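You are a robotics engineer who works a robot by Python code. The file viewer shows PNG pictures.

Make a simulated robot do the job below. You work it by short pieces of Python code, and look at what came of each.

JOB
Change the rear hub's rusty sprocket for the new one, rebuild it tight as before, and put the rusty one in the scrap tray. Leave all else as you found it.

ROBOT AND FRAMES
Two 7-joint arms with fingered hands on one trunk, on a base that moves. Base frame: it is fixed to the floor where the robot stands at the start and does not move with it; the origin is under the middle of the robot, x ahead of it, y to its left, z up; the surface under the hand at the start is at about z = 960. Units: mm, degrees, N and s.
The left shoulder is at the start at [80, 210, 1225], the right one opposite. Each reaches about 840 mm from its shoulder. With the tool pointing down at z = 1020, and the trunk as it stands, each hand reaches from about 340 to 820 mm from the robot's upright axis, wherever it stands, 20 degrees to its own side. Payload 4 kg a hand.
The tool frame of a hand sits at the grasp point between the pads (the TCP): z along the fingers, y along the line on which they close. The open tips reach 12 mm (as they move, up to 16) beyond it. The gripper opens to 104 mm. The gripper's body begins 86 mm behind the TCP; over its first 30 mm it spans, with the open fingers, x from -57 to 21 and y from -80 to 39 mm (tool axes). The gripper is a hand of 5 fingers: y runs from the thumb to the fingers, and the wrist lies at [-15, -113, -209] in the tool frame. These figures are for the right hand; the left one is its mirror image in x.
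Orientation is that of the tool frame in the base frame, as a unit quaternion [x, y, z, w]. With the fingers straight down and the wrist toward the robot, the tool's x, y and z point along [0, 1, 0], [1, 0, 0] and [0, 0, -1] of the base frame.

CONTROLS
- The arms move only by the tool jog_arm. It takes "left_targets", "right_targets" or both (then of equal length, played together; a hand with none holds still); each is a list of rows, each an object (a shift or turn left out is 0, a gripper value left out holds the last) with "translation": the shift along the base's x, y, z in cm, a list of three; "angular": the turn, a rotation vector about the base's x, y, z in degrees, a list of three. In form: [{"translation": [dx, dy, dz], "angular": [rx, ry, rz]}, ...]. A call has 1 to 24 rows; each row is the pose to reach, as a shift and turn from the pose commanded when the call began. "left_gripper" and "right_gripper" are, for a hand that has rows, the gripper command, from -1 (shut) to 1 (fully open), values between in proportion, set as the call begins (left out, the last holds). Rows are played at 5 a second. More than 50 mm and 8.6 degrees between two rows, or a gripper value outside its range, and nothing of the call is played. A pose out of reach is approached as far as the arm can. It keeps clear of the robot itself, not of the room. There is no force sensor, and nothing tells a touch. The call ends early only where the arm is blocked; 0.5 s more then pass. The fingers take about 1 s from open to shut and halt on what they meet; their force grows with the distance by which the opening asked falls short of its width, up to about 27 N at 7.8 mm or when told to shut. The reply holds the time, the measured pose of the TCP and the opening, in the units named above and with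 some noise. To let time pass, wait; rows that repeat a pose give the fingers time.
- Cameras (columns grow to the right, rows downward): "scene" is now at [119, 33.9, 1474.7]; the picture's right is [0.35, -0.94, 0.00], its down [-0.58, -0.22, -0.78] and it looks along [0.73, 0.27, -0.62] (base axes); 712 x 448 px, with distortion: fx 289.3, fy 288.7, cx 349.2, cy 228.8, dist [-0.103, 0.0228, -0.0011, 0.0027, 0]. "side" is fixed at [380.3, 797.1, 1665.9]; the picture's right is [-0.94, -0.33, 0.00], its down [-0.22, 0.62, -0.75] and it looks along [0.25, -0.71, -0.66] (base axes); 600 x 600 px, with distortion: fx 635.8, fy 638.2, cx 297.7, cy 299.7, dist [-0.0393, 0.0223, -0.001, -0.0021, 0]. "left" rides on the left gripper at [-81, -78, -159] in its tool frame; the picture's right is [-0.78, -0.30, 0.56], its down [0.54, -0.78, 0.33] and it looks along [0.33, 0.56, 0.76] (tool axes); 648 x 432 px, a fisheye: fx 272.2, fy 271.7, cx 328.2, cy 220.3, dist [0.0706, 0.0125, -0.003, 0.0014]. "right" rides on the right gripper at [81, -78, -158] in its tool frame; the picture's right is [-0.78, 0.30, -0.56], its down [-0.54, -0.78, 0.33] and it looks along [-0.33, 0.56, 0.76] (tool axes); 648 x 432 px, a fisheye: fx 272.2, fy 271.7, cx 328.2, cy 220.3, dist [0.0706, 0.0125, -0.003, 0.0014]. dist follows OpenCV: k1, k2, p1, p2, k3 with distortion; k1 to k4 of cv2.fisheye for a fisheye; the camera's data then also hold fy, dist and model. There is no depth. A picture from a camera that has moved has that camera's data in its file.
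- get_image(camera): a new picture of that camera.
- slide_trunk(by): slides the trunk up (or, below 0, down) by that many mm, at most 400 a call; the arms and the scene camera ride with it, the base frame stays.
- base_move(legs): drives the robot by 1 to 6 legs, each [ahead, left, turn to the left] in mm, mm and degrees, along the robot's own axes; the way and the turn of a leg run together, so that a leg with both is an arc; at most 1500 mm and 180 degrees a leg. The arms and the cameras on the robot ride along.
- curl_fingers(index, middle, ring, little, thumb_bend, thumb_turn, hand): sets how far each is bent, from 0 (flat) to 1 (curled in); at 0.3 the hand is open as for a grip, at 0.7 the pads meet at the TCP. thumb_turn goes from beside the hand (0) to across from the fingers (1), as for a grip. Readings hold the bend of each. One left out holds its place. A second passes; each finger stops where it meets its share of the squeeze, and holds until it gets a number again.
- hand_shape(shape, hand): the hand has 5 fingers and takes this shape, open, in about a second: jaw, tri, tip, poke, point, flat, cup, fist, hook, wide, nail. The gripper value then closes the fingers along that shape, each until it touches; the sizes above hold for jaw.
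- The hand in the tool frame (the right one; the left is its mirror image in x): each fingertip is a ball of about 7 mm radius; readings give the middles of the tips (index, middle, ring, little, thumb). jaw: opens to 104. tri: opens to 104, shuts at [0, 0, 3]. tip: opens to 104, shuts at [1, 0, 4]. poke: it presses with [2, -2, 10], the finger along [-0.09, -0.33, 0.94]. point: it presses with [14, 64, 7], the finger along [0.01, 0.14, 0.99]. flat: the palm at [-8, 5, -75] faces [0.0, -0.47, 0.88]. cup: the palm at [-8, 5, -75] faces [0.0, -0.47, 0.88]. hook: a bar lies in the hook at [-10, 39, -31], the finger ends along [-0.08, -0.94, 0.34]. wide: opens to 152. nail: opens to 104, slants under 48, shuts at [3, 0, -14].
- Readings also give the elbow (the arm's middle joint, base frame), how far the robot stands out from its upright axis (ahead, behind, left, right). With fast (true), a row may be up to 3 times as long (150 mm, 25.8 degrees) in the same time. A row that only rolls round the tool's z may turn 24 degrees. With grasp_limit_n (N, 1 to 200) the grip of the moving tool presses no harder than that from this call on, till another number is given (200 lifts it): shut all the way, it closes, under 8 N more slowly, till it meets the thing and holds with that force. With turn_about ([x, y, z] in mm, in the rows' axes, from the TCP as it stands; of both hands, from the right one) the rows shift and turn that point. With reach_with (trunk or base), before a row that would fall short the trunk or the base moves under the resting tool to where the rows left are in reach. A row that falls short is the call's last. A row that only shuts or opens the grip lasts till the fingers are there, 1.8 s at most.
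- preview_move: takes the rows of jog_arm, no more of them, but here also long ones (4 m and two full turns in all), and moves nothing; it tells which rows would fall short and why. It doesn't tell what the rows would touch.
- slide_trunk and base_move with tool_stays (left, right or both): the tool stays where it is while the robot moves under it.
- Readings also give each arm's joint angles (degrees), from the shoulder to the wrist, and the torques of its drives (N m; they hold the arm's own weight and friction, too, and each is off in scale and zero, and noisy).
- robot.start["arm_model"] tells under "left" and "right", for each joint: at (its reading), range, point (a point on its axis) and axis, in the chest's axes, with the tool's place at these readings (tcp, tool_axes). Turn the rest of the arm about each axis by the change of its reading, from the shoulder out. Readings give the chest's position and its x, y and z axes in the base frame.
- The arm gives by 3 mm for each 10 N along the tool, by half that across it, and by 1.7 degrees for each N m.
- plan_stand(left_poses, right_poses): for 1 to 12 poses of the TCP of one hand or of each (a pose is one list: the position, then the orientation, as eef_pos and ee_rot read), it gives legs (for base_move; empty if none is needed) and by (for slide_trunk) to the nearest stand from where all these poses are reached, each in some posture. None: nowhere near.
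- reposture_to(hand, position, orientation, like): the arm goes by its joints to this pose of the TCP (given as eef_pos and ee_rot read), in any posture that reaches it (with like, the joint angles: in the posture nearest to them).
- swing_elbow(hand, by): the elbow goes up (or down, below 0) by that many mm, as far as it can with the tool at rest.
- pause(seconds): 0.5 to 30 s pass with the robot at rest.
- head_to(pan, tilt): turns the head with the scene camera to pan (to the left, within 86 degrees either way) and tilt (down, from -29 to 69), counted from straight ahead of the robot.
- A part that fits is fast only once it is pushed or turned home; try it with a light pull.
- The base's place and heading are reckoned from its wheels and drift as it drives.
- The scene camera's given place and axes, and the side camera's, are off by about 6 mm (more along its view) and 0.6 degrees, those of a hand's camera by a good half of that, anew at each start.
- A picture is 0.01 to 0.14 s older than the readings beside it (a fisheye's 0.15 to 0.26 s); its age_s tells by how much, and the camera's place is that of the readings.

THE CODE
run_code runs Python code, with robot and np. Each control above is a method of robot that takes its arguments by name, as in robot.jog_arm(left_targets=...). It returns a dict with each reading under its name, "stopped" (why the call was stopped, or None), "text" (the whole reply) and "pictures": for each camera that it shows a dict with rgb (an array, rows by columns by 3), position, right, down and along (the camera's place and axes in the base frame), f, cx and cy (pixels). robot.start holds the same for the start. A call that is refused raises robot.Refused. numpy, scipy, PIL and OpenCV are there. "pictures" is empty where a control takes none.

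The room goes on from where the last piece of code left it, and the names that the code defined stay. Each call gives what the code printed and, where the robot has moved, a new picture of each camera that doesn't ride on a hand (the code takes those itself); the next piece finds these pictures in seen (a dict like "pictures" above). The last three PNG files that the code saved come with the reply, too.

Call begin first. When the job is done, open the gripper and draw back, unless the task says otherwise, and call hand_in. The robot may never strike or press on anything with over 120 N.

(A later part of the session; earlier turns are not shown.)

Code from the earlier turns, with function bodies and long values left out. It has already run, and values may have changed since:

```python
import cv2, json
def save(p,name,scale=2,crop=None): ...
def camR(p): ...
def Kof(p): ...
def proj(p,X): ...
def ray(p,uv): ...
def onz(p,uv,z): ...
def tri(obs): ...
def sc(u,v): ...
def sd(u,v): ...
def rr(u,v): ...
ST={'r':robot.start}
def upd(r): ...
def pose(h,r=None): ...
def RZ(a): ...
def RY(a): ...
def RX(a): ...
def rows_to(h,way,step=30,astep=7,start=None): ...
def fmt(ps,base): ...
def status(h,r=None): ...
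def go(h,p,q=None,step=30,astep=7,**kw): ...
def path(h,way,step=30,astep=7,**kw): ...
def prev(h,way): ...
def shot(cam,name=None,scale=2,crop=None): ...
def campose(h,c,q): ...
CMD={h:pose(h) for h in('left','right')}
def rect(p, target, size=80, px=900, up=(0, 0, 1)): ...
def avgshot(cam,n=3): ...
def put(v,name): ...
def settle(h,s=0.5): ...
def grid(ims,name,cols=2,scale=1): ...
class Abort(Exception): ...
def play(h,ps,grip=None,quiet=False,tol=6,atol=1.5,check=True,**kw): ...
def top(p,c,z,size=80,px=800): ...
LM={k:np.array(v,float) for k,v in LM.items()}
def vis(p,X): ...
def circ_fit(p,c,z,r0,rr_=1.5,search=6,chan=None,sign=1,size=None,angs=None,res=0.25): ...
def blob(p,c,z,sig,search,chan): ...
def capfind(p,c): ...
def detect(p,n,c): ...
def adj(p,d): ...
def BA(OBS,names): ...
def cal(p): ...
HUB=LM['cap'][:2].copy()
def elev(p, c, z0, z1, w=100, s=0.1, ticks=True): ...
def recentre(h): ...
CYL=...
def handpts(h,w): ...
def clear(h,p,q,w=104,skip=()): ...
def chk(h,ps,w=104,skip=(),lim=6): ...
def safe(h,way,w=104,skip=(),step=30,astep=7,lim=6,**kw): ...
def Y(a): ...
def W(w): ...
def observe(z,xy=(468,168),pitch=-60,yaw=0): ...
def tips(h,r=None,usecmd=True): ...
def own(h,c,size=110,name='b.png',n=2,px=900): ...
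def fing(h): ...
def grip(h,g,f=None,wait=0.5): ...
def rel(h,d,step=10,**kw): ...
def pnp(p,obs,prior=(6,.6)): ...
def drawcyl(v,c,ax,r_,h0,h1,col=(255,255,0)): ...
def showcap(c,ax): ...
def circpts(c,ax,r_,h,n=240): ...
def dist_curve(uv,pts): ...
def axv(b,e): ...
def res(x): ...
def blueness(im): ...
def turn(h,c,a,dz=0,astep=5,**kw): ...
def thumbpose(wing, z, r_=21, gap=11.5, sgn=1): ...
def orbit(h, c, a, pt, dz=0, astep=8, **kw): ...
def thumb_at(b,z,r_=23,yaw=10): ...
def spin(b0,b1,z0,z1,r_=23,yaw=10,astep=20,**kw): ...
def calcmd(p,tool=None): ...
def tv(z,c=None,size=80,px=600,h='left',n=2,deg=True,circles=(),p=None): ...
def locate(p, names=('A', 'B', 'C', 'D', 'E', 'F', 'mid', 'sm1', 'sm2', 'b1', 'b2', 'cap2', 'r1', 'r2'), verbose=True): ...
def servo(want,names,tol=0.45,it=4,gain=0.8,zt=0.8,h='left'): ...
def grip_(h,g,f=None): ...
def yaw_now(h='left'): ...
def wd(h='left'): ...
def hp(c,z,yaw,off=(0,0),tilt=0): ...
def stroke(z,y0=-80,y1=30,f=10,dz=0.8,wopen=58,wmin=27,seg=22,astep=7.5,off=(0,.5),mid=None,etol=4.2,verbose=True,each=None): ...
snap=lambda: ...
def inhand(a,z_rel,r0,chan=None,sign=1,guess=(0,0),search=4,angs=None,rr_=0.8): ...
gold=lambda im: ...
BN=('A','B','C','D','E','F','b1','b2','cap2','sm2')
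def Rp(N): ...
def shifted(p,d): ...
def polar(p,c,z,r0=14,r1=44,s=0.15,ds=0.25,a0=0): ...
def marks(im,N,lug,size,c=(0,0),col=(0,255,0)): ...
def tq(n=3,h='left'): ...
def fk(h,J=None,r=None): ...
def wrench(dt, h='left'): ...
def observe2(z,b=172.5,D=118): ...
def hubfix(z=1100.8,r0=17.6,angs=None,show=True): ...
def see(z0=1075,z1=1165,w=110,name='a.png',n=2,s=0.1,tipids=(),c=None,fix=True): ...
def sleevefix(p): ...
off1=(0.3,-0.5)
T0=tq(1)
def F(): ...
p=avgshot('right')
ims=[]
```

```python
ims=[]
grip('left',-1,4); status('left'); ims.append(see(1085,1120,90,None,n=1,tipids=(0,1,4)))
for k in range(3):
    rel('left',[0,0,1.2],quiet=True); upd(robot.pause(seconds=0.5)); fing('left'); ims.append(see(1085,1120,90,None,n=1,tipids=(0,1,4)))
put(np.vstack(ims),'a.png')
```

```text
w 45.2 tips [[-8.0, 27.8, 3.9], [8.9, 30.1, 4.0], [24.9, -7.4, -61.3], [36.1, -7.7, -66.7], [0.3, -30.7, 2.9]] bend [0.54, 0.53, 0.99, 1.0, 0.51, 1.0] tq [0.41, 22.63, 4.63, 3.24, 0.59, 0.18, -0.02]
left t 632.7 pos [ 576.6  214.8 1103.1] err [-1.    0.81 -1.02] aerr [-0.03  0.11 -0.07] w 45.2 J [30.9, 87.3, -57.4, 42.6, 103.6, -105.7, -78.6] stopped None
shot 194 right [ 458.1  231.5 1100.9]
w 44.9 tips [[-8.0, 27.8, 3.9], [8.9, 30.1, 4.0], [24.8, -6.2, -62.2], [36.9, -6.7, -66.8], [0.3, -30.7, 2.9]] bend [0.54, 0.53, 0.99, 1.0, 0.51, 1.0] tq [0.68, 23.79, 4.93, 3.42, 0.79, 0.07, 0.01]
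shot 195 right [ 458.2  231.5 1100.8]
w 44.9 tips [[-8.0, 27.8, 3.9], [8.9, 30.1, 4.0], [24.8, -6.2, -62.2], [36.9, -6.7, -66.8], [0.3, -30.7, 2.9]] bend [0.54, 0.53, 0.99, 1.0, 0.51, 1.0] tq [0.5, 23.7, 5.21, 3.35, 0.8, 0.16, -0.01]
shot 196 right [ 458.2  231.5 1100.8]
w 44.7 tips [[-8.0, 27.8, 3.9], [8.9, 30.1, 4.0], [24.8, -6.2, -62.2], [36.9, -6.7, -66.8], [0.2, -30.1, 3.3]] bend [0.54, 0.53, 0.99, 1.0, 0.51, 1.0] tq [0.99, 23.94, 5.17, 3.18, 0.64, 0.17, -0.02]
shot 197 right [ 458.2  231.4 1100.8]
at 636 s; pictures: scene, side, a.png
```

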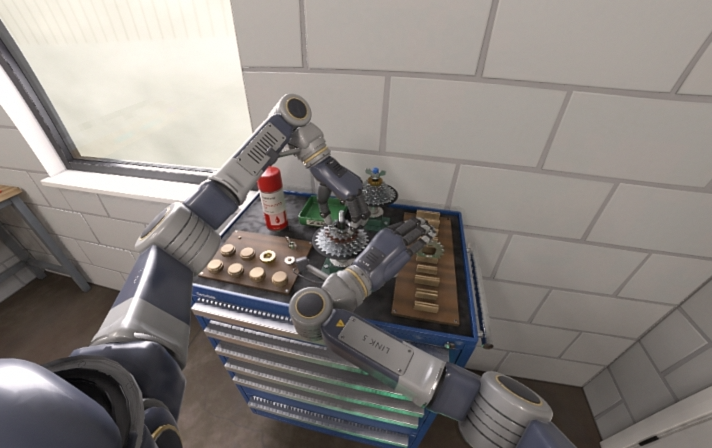

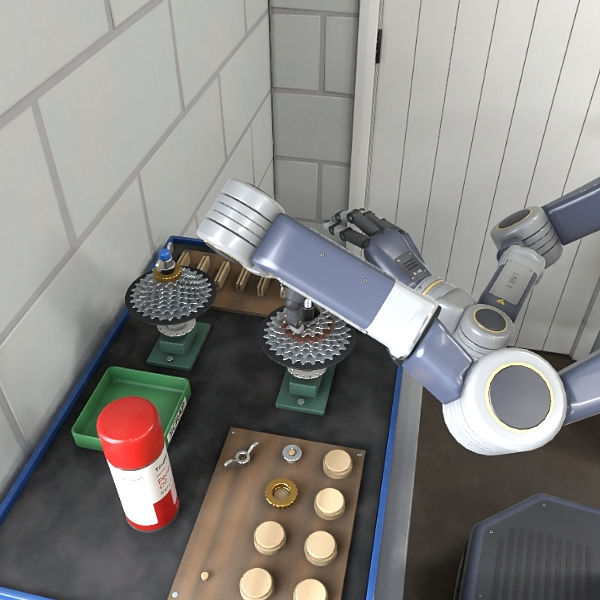

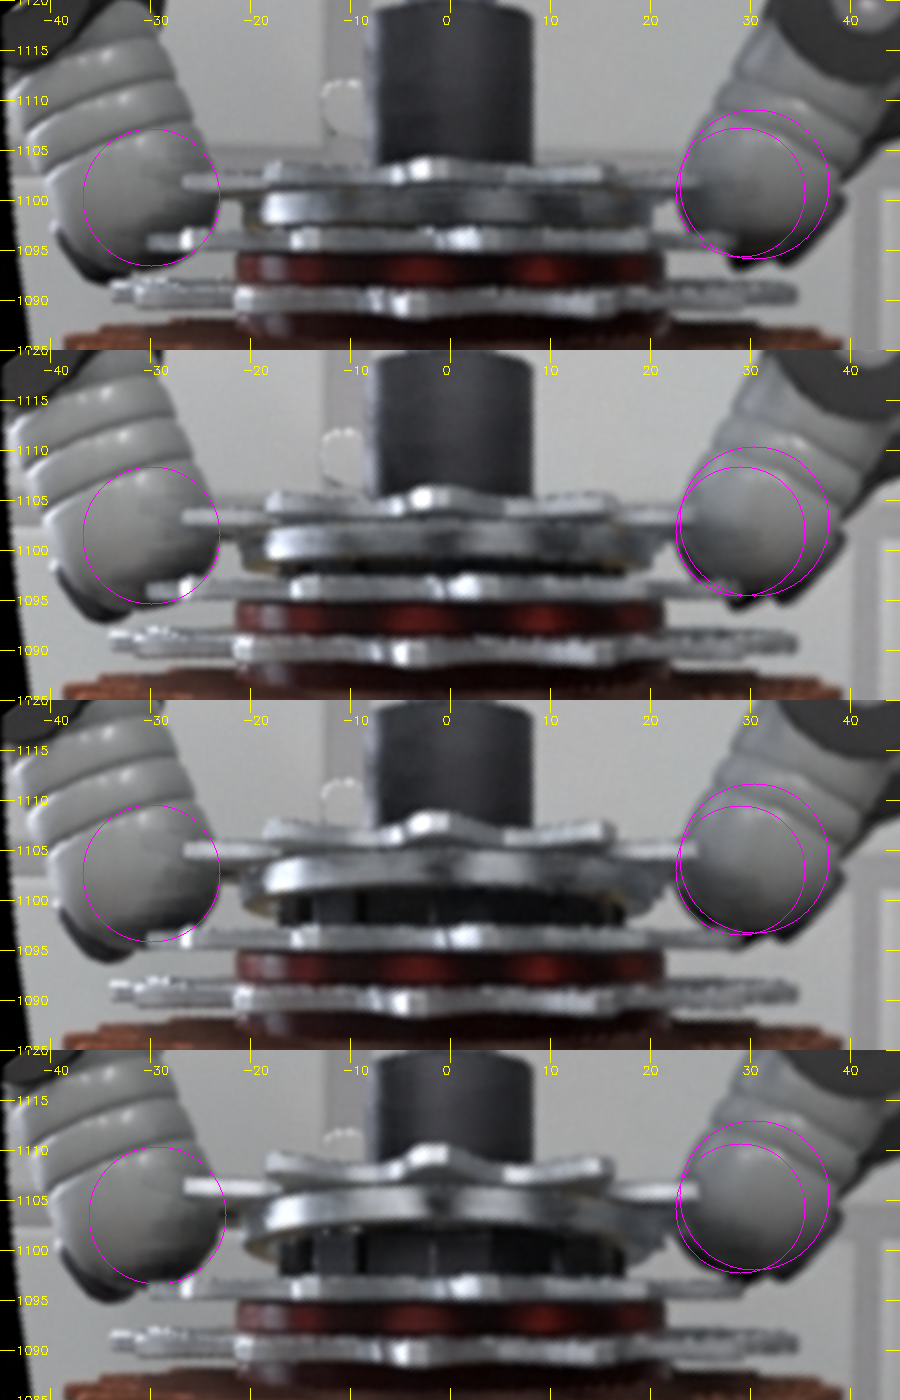

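```python
ims=[]
for k in (2,3,4):
    rel('left',[0,0,k],step=1.5,quiet=True); upd(robot.pause(seconds=0.5)); fing('left'); ims.append(see(1092,1127,90,None,n=1,tipids=(0,1,4)))
upd(robot.pause(seconds=8)); fing('left'); ims.append(see(1092,1127,90,None,n=1,tipids=(0,1,4)))
put(np.vstack(ims),'a.png')
put(tv(CMD['left'][0][2]-0.5,size=90,px=900,circles=(17.3,27.3)),'b.png')
```

```text
w 43.3 tips [[-7.2, 26.6, 2.4], [8.4, 28.8, 3.6], [24.8, -6.2, -62.2], [36.9, -6.7, -66.8], [0.5, -29.9, 3.7]] bend [0.55, 0.54, 0.99, 1.0, 0.52, 1.0] tq [0.18, 22.94, 4.85, 3.61, 0.99, 0.31, -0.01]
shot 198 right [ 458.1  231.8 1100.8]
w 41.5 tips [[-8.1, 25.4, 2.9], [8.4, 28.8, 3.6], [24.7, -4.9, -62.6], [36.8, -6.8, -68.1], [-0.2, -29.5, 2.4]] bend [0.56, 0.54, 1.0, 1.0, 0.53, 1.0] tq [0.14, 23.68, 5.08, 3.38, 1.09, 0.3, 0.01]
shot 199 right [ 458.2  231.7 1100.8]
w 41.5 tips [[-8.1, 25.4, 2.9], [8.4, 28.8, 3.6], [24.7, -4.9, -62.6], [36.8, -6.8, -68.1], [-0.2, -29.5, 2.4]] bend [0.56, 0.54, 1.0, 1.0, 0.53, 1.0] tq [0.18, 23.23, 5.12, 3.37, 1.1, 0.32, -0.02]
shot 200 right [ 458.2  231.7 1100.8]
w 41.5 tips [[-8.1, 25.4, 2.9], [8.4, 28.8, 3.6], [24.7, -4.9, -62.6], [36.8, -6.8, -68.1], [-0.2, -29.5, 2.4]] bend [0.56, 0.54, 1.0, 1.0, 0.53, 1.0] tq [0.06, 23.54, 5.18, 3.23, 1.07, 0.27, -0.02]
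shot 201 right [ 458.2  231.7 1100.8]
shot 202 left [ 508.2  307.8 1272.5]
at 648 s; pictures: scene, side, a.png, b.png
```

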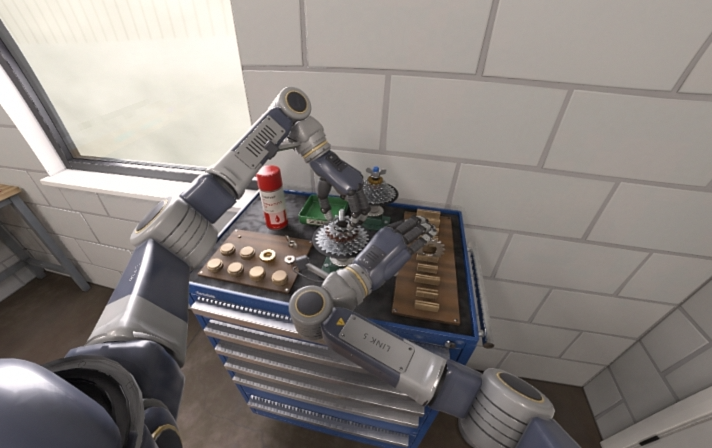

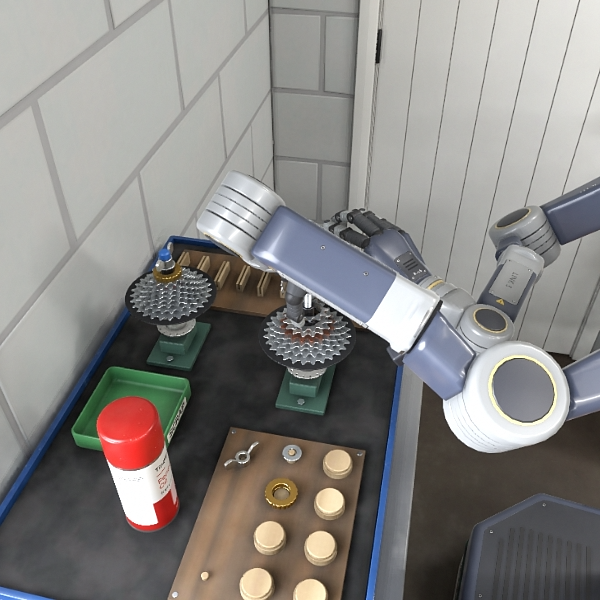

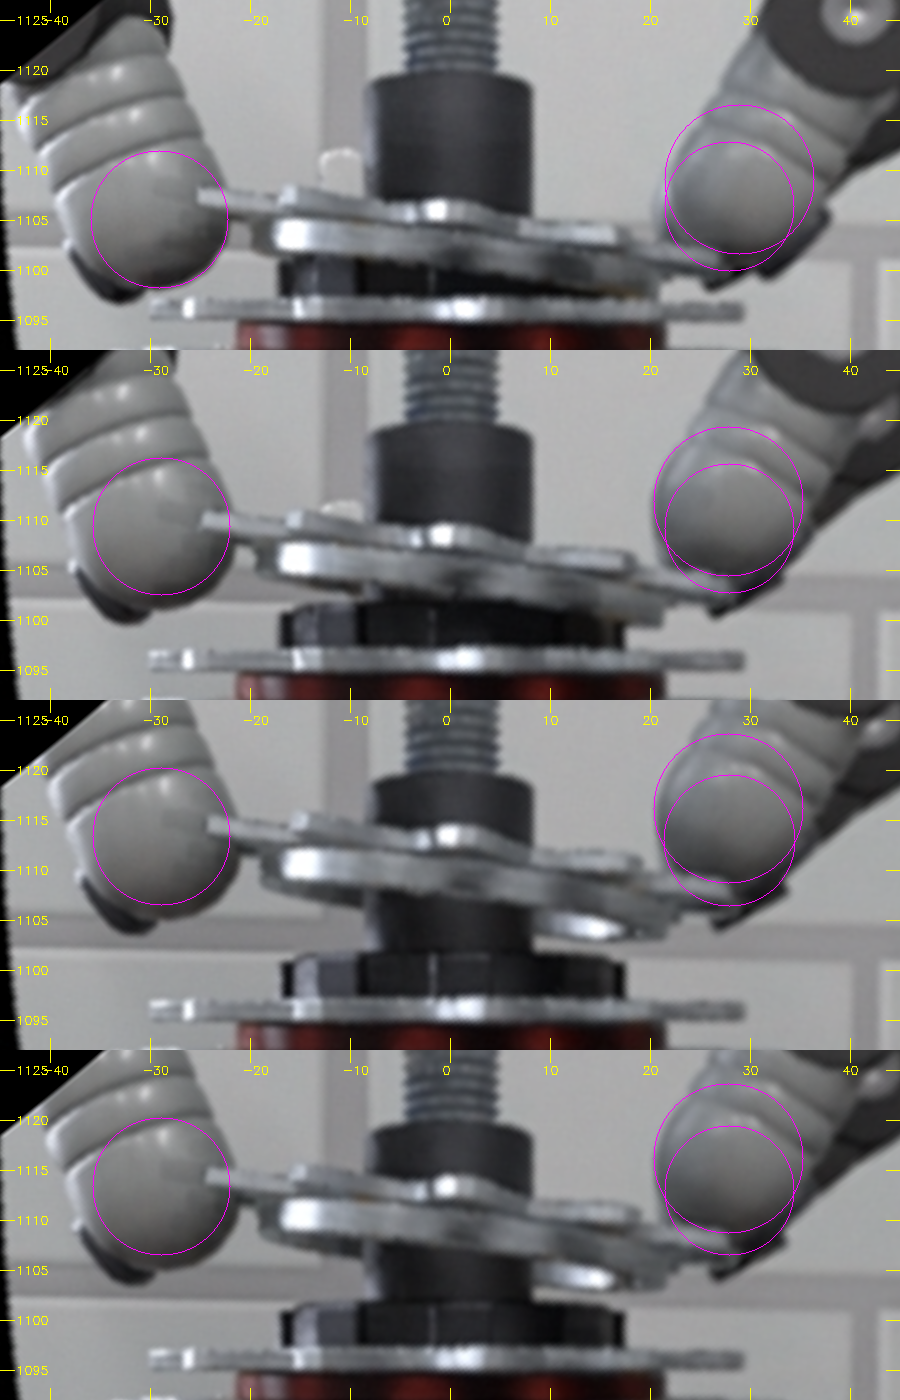

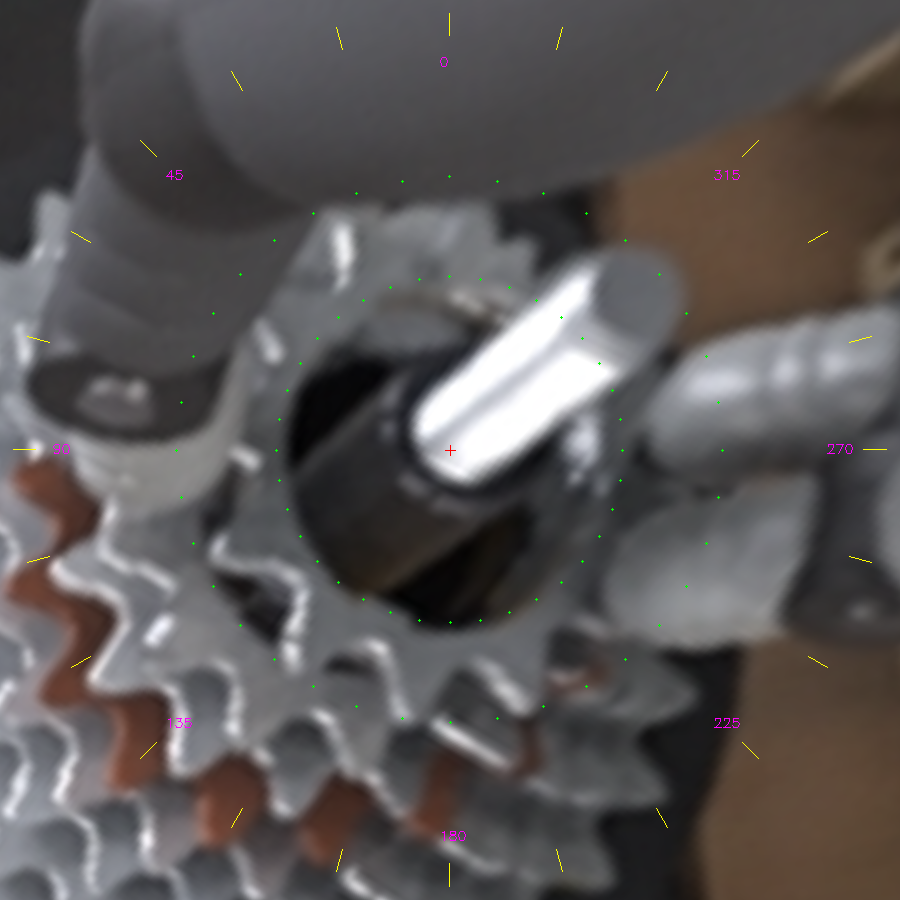

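```python
def hq(c,z,yaw,pt=(0,0,0),tilt=0,roll=0):
    q=Y(yaw)*RX(tilt)*RY(roll); return np.r_[c[0],c[1],z]-q.apply(pt),q
def shake(h='left',a=3):
    p,q=CMD[h]; ps=[(p+np.array(d,float),q) for d in ([0,0,a],[0,0,0],[0,0,a],[0,0,0],[a,0,0],[-a,0,0],[0,a,0],[0,-a,0],[0,0,0],[0,0,0])]
    play(h,ps,quiet=True); upd(robot.pause(seconds=0.5))
PT=np.array([0,1.8,6.2])
go('left',*hq(HUB,1114,-97.5,PT,-10.5),step=2,astep=2); upd(robot.pause(seconds=0.5))
ims=[see(1097,1132,90,None,n=1,tipids=(0,1,4))]; fing('left')
shake(a=4); fing('left'); ims.append(see(1097,1132,90,None,n=1,tipids=(0,1,4)))
put(np.vstack(ims),'a.png')
put(tv(1115,size=90,px=900,circles=(17.3,27.3)),'b.png')
```

```text
left t 649.0 pos [ 578.7  218.2 1117. ] err [ 0.36  0.88 -2.77] aerr [ 0.05  0.23 -0.  ] w 41.5 J [31.3, 88.0, -55.7, 36.7, 110.1, -107.6, -81.4] stopped None
shot 203 right [ 458.2  231.8 1100.7]
w 41.5 tips [[-8.1, 25.4, 2.9], [8.4, 28.8, 3.6], [24.7, -4.9, -62.6], [36.8, -6.8, -68.1], [-0.2, -29.5, 2.4]] bend [0.56, 0.54, 1.0, 1.0, 0.53, 1.0] tq [0.1, 24.62, 4.81, 4.08, 1.26, 0.28, 0.0]
w 41.5 tips [[-8.1, 25.4, 2.9], [8.4, 28.8, 3.6], [24.7, -4.9, -62.6], [36.8, -6.8, -68.1], [-0.2, -29.5, 2.4]] bend [0.56, 0.54, 1.0, 1.0, 0.53, 1.0] tq [0.07, 24.08, 4.8, 4.05, 1.25, 0.26, -0.04]
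shot 204 right [ 458.2  231.7 1100.8]
shot 205 left [ 512.   333.2 1260.4]
at 652 s; pictures: scene, side, a.png, b.png
```

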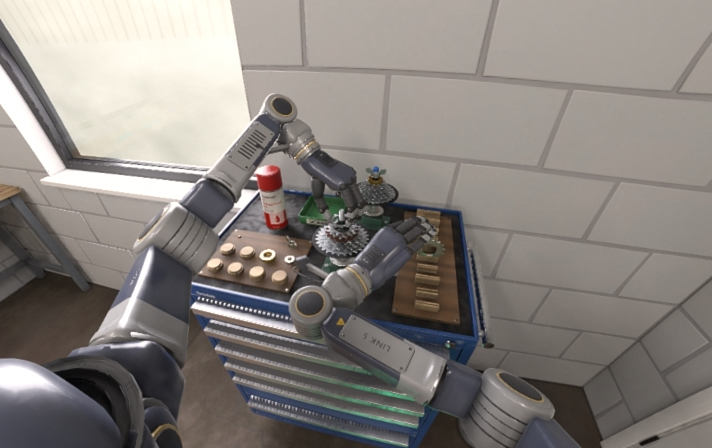

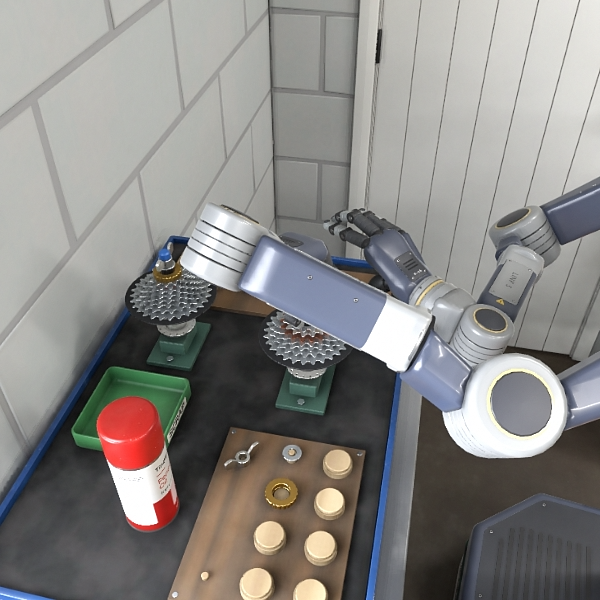

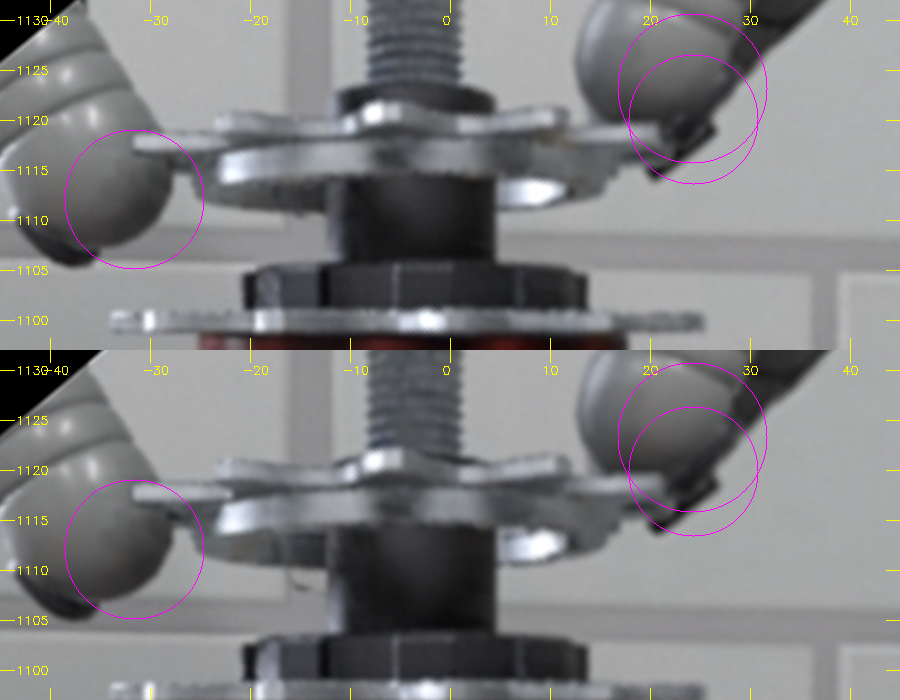

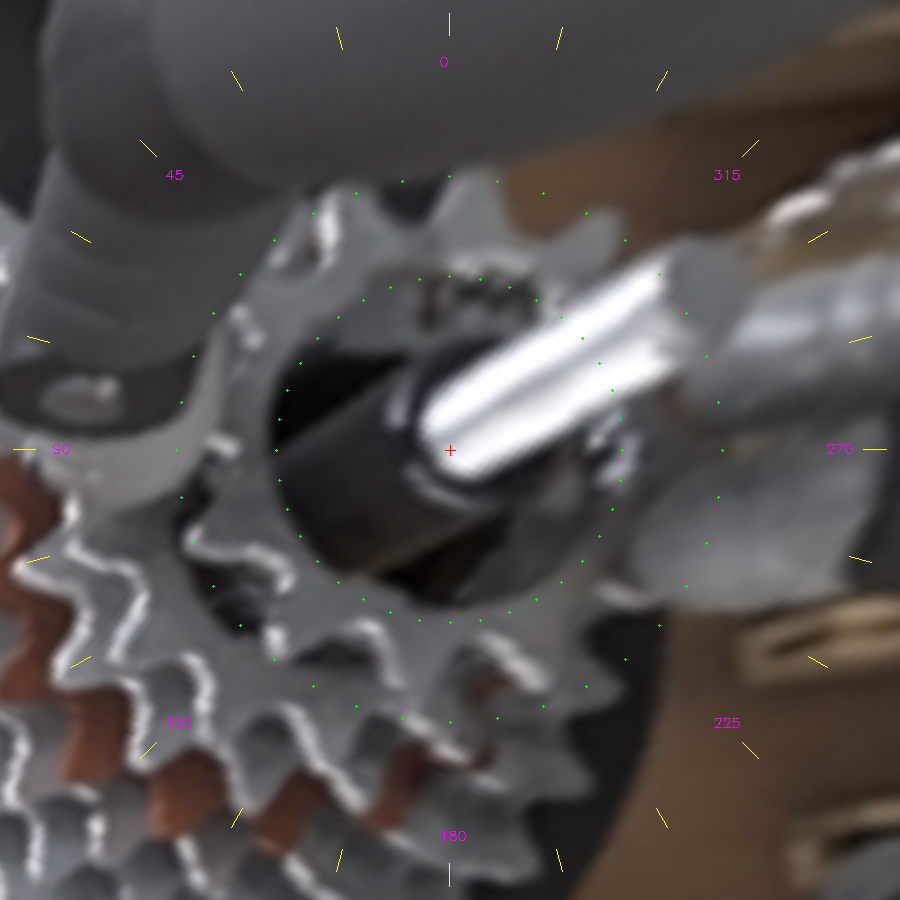

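```python
go('left',*hq(HUB,1153,-97.5,PT,-10.5),step=5); fing('left')
print(LM); print(BN); print(CYL)
im=see(1085,1165,100,'a.png',n=2)
```

```text
left t 654.2 pos [ 577.4  219.5 1155.3] err [-0.94  2.18 -3.47] aerr [ 0.17  0.22 -0.  ] w 41.5 J [29.7, 92.3, -53.0, 33.4, 109.8, -110.8, -79.7] stopped None
w 41.5 tips [[-8.1, 25.4, 2.9], [8.4, 28.8, 3.6], [24.7, -4.9, -62.6], [36.8, -6.8, -68.1], [-0.2, -29.5, 2.4]] bend [0.56, 0.54, 1.0, 1.0, 0.53, 1.0] tq [-0.34, 24.9, 4.48, 3.5, 1.18, 0.22, -0.02]
{'A': array([493.74, 337.64, 984.66]), 'B': array([486.35, 395.08, 984.57]), 'C': array([479.11, 452.77, 984.25]), 'D': array([471.51, 510.52, 983.68]), 'E': array([538.55, 460.41, 984.31]), 'F': array([531.  , 517.74, 984.54]), 'mid': array([545.94, 402.75, 974.19]), 'sm1': array([610.84, 370.97, 974.32]), 'sm2': array([590.99, 525.49, 974.75]), 'b1': array([471.77, 308.22, 969.65]), 'b2': array([641.93, 330.75, 969.14]), 'b3': array([613.35, 554.48, 970.39]), 'b4': array([443.53, 532.36, 969.74]), 'r1': array([519.05, -58.84, 969.77]), 'cap': array([ 577.96,  214.45, 1137.97]), 'cap2': array([ 791.15,  201.71, 1137.96]), 'r2': array([503.  ,  65.8 , 968.88]), 'r3': array([869.39, 114.29, 972.22]), 'step': array([553.4, 345.1, 984. ])}
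('A', 'B', 'C', 'D', 'E', 'F', 'b1', 'b2', 'cap2', 'sm2')
{'can': (690, 466, 31, 1140), 'far0': (np.float64(791.1486634893955), np.float64(201.71015632039277), 68, 1064), 'far1': (np.float64(791.1486634893955), np.float64(201.71015632039277), 48, 1085), 'far2': (np.float64(791.1486634893955), np.float64(201.71015632039277), 32, 1145), 'hub0': (np.float64(577.961746718378), np.float64(214.44865759574893), 68, 1064), 'hub1': (np.float64(577.961746718378), np.float64(214.44865759574893), 48, 1082), 'hub2': (np.float64(577.961746718378), np.float64(214.44865759574893), 28, 1144), 'new': (684, 28, 41, 1046), 'pegA': (np.float64(493.742368145831), np.float64(337.6439791465798), 19, 984.5), 'pegB': (np.float64(486.3479286154907), np.float64(395.08010478323524), 19, 984.5), 'pegC': (np.float64(479.10678249984124), np.float64(452.7686442678283), 19, 984.5), 'pegD': (np.float64(471.50788991731577), np.float64(510.5180188800615), 19, 984.5), 'pegE': (np.float64(538.549739423643), np.float64(460.40847798357294), 19, 984.5), 'pegF': (np.float64(531.0034541776158), np.float64(517.7414637976458), 19, 984.5), 'pegmid': (np.float64(545.9350233081212), np.float64(402.7480016441103), 10, 974.5), 'pegstep': (np.float64(553.4), np.float64(345.3), 8, 984.5), 'nut': (np.float64(610.8439735875651), np.float64(370.9676502652043), 27, 989), 'washer': (np.float64(553.4), np.float64(345.1), 13, 984), 'ring': (np.float64(545.9350233081212), np.float64(402.7480016441103), 20.5, 983.5)}
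shot 206 right [ 458.1  231.7 1100.8]
at 654 s; pictures: scene, side, a.png
```

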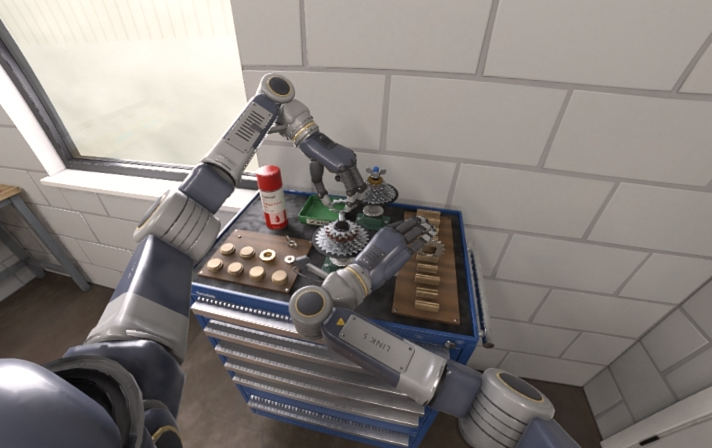

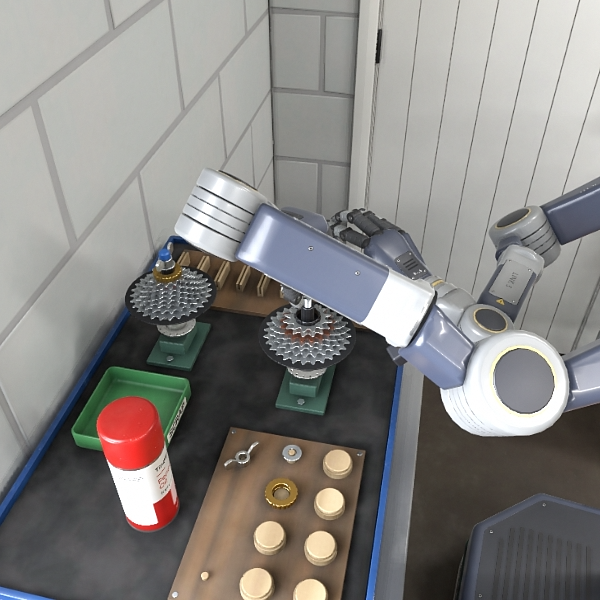

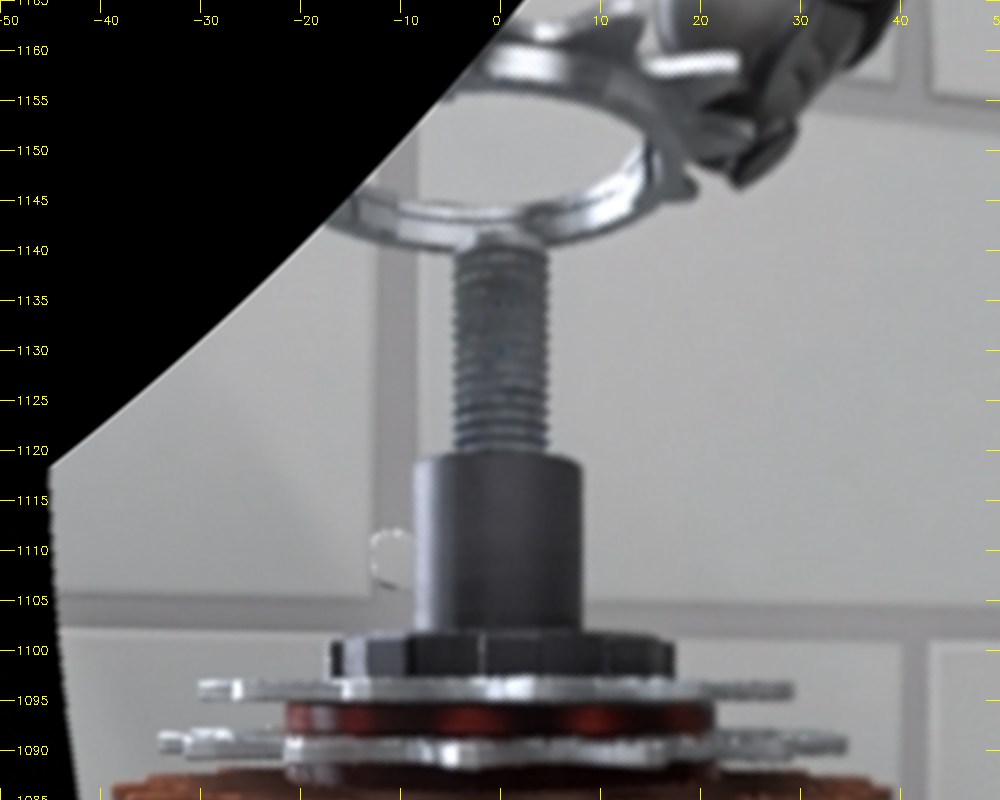

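```python
A_=LM['A']
safe('left',[hq((545,290),1155,-70,PT,-10.5),hq((505,335),1120,-37.5,PT,-10.5),hq(A_,1020,-37.5,PT,-10.5)],w=45,skip=['hub2'],step=10,astep=3); fing('left')
upd(robot.pause(seconds=0.5)); a=avgshot('left',3); save(a,'a.png',2)
q_,t=locate(a,('B','C','D','E','F','b1','b2','cap2','sm2','step'))
put(tv(1021,c=A_,size=90,px=900,circles=(17.3,27.3),p=a),'b.png')
```

```text
left t 661.5 pos [ 489.7  340.4 1025.6] err [-1.74  0.99 -0.17] aerr [ 0.15  0.25 -0.09] w 41.5 J [78.8, 61.7, -63.5, 94.6, 86.9, -75.5, -32.8] stopped None
w 41.5 tips [[-8.1, 25.4, 2.9], [8.4, 28.8, 3.6], [24.7, -4.9, -62.6], [36.8, -6.8, -68.1], [-0.2, -29.5, 2.4]] bend [0.56, 0.54, 1.0, 1.0, 0.53, 1.0] tq [0.29, 15.75, 6.43, 4.97, 0.64, 1.16, 0.07]
shot 207 left [ 358.2  340.1 1167.9]
tcp [ 490.71  339.36 1025.23] minus cmd [-0.73 -0.05 -0.54] rot [ 0.12  0.29 -0.05] {'B': np.float64(0.3), 'C': np.float64(0.6), 'E': np.float64(0.2), 'b1': np.float64(0.2), 'b2': np.float64(6.0), 'cap2': np.float64(0.1), 'sm2': np.float64(0.2), 'step': np.float64(6.3)}
at 662 s; pictures: scene, side, a.png, b.png
```

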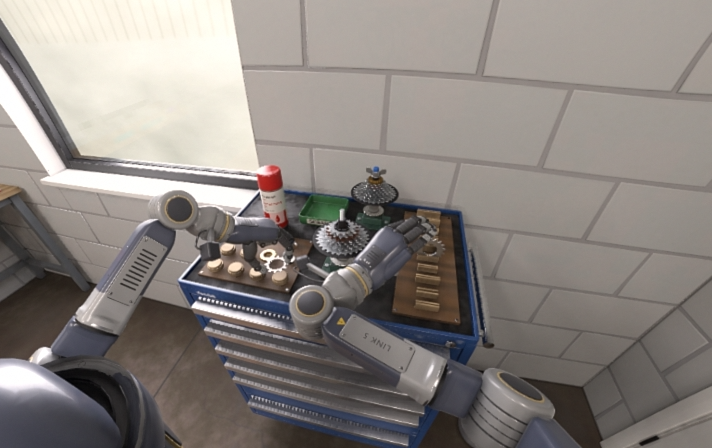

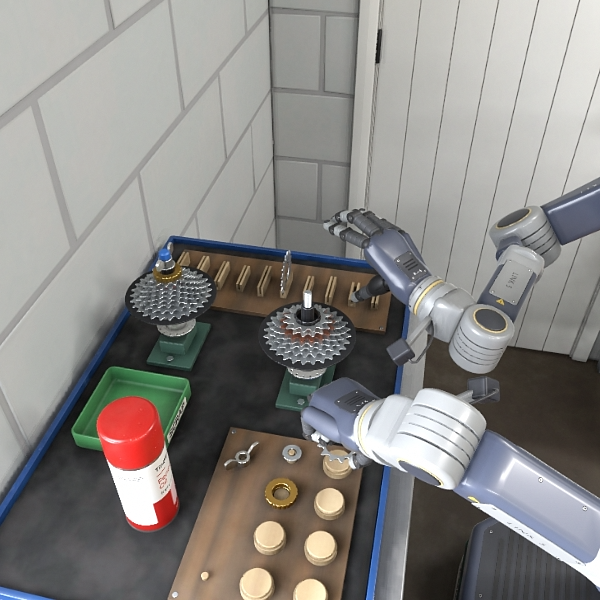

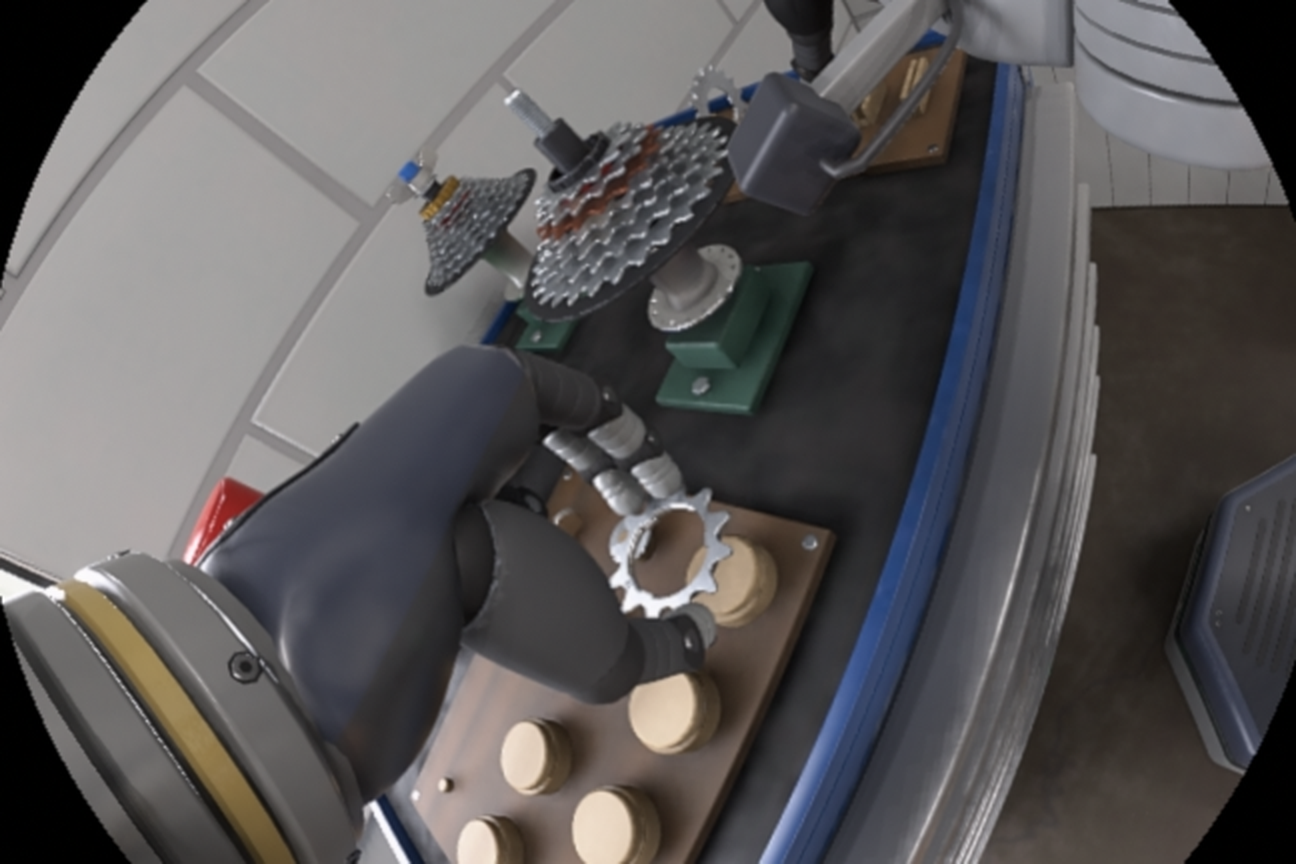

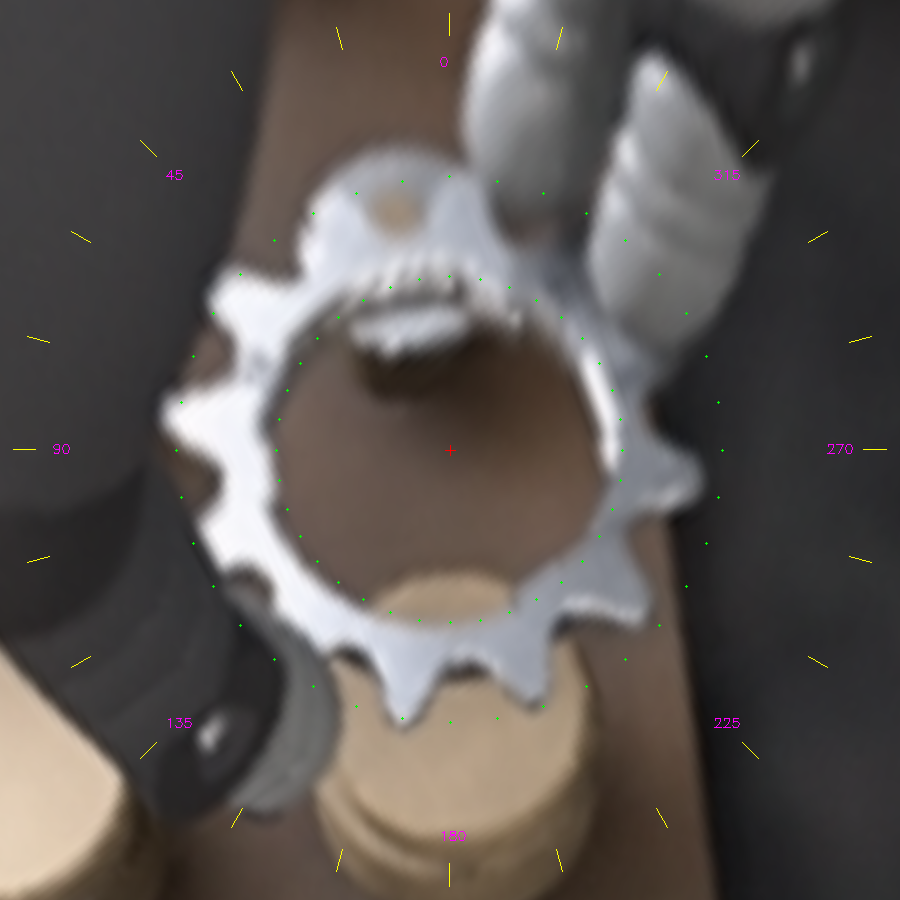

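```python
q=CMD['left'][1]; PT=PT+q.inv().apply([0.2,1.75,0]); print(PT)
go('left',*hq(A_+[0.7,0,0],991.5,-37.5,PT,-10.5),step=5); upd(robot.pause(seconds=0.5))
a=avgshot('left',3); q_,t=locate(a,('B','C','D','E','F','b1','cap2','sm2'))
def tvp(p,c,z,size=70,px=700,circles=(),marks_=None):
    im=top(p,c,z,size,px).copy(); s=size/px; o=np.array([px/2-.5,px/2-.5])
    cv2.drawMarker(im,(px//2,px//2),(255,0,0),0,10,1)
    for r_ in circles:
        for a in range(0,360,6): cv2.circle(im,tuple(np.round(o+r_/s*np.array([np.cos(np.radians(a)),np.sin(np.radians(a))])).astype(int)),1,(0,255,0),-1)
    if marks_: marks(im,marks_[0],marks_[1],size,col=(255,0,0))
    return im
zz=991.5+t[2]-CMD['left'][0][2]+1
put(np.hstack([tvp(q_,A_,zz,circles=(17.5,27.3)),tvp(q_,A_,984.5,circles=(16.5,))]),'a.png')
```

```text
[1.51 0.91 6.03]
left t 663.5 pos [490.5 337.5 996.5] err [-1.44 -0.16 -0.77] aerr [ 0.15  0.25 -0.09] w 41.5 J [79.9, 58.3, -66.7, 94.2, 84.6, -72.9, -35.3] stopped None
shot 208 left [ 356.9  338.6 1137.6]
tcp [491.36 337.16 996.18] minus cmd [-0.58 -0.5  -1.08] rot [0.12 0.27 0.01] {'B': np.float64(0.8), 'C': np.float64(0.7), 'E': np.float64(0.3), 'b1': np.float64(0.2), 'cap2': np.float64(0.2), 'sm2': np.float64(2.1)}
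at 664 s; pictures: scene, side, a.png
```

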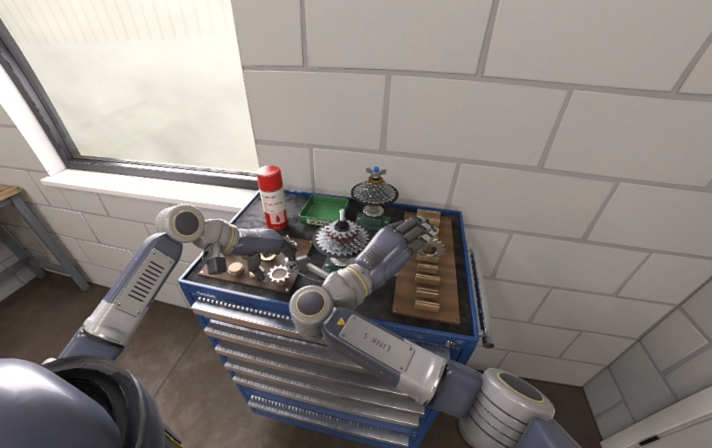

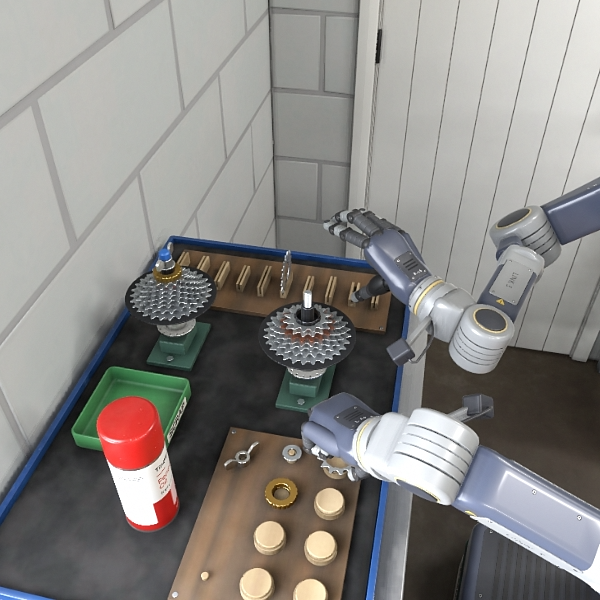

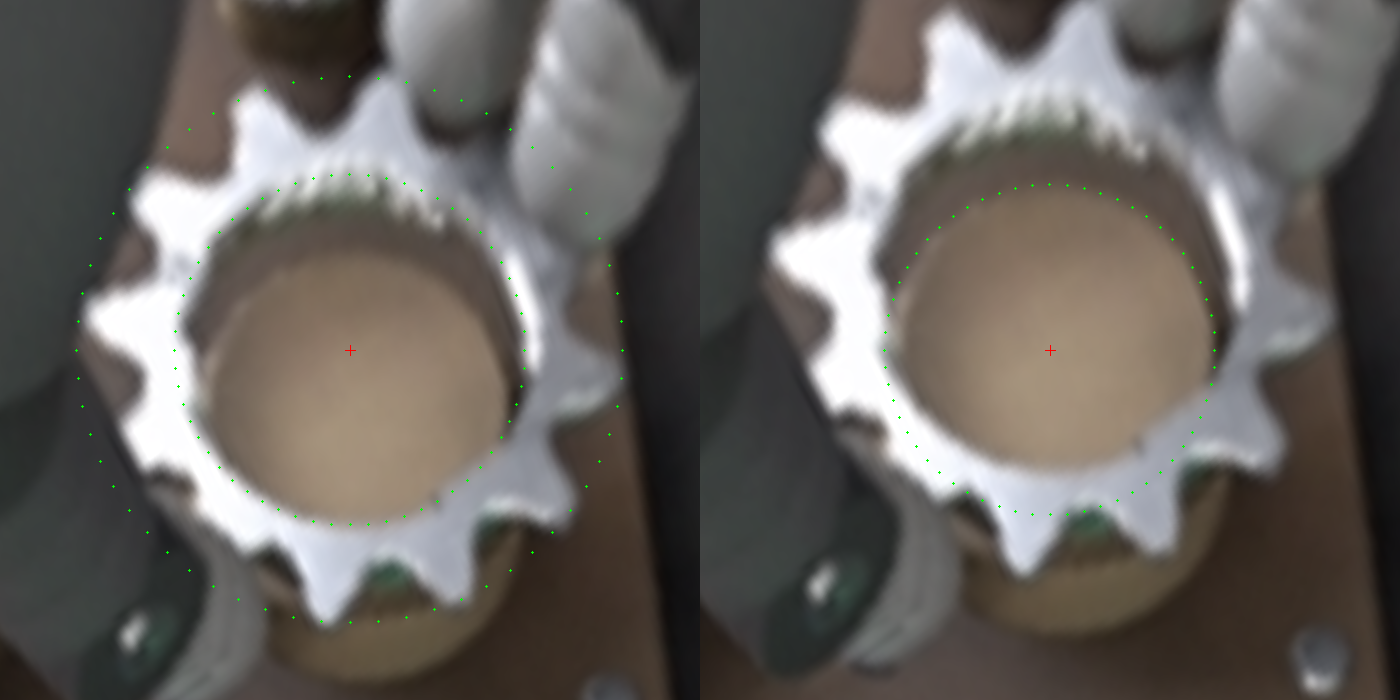

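```python
go('left',*hq(A_+[0.7,-0.2,0],985.8,-37.5,PT,-10.5),step=1.5); upd(robot.pause(seconds=0.5)); fing('left')
a0=avgshot('left',2); q0,t=locate(a0,('B','C','D','E','F','b1','cap2','sm2'))
grip('left',W(49),4); grip('left',W(60),4)
rel('left',[0,0,25],step=5); upd(robot.pause(seconds=0.5))
a=avgshot('left',3); q_,t=locate(a,('B','C','D','E','F','b1','cap2','sm2'))
put(np.hstack([tvp(q0,A_,985.6,circles=(17.5,27.3)),tvp(q_,A_,985.3,circles=(17.5,27.3))]),'a.png')
```

```text
left t 665.3 pos [492.  336.9 992.1] err [ 0.06 -0.56  0.53] aerr [ 0.05  0.2  -0.1 ] w 37.9 J [80.0, 57.6, -67.0, 94.0, 84.2, -72.5, -35.9] stopped None
w 37.6 tips [[-8.3, 23.9, 2.5], [9.0, 24.5, 2.7], [24.7, -4.9, -62.6], [36.8, -6.8, -68.1], [-0.1, -22.8, 2.5]] bend [0.57, 0.56, 1.0, 1.0, 0.56, 1.0] tq [0.45, 15.32, 5.97, 4.54, 0.37, 0.49, -0.06]
shot 209 left [ 358.2  337.6 1133.5]
tcp [491.66 336.79 991.64] minus cmd [-0.28 -0.67  0.07] rot [-0.02  0.3  -0.08] {'B': np.float64(0.4), 'C': np.float64(0.7), 'E': np.float64(0.4), 'b1': np.float64(0.3), 'cap2': np.float64(0.2), 'sm2': np.float64(7.0)}
w 49.2 tips [[-8.4, 32.6, 3.7], [8.9, 31.8, 3.9], [25.4, -7.1, -54.5], [35.8, -7.6, -62.3], [-0.1, -31.6, 1.7]] bend [0.51, 0.51, 0.95, 0.96, 0.52, 1.0] tq [0.01, 15.54, 6.58, 5.12, 0.77, 1.06, 0.0]
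w 59.7 tips [[-7.7, 35.7, 4.4], [8.7, 37.4, 3.8], [25.4, -7.1, -54.5], [35.8, -7.6, -62.3], [0.1, -38.1, 3.3]] bend [0.47, 0.47, 0.95, 0.96, 0.47, 1.0] tq [0.28, 15.44, 6.6, 5.05, 0.72, 1.02, -0.01]
left t 671.1 pos [ 491.6  337.  1015. ] err [-0.34 -0.46 -1.57] aerr [ 0.15  0.25 -0.09] w 59.7 J [78.9, 60.5, -64.5, 94.6, 85.8, -74.6, -33.3] stopped None
shot 210 left [ 357.2  338.8 1159. ]
tcp [ 490.76  337.14 1016.53] minus cmd [-1.18 -0.32 -0.04] rot [ 0.05  0.3  -0.06] {'B': np.float64(0.7), 'C': np.float64(0.5), 'E': np.float64(0.2), 'b1': np.float64(0.2), 'cap2': np.float64(0.4), 'sm2': np.float64(0.2)}
at 672 s; pictures: scene, side, a.png
```

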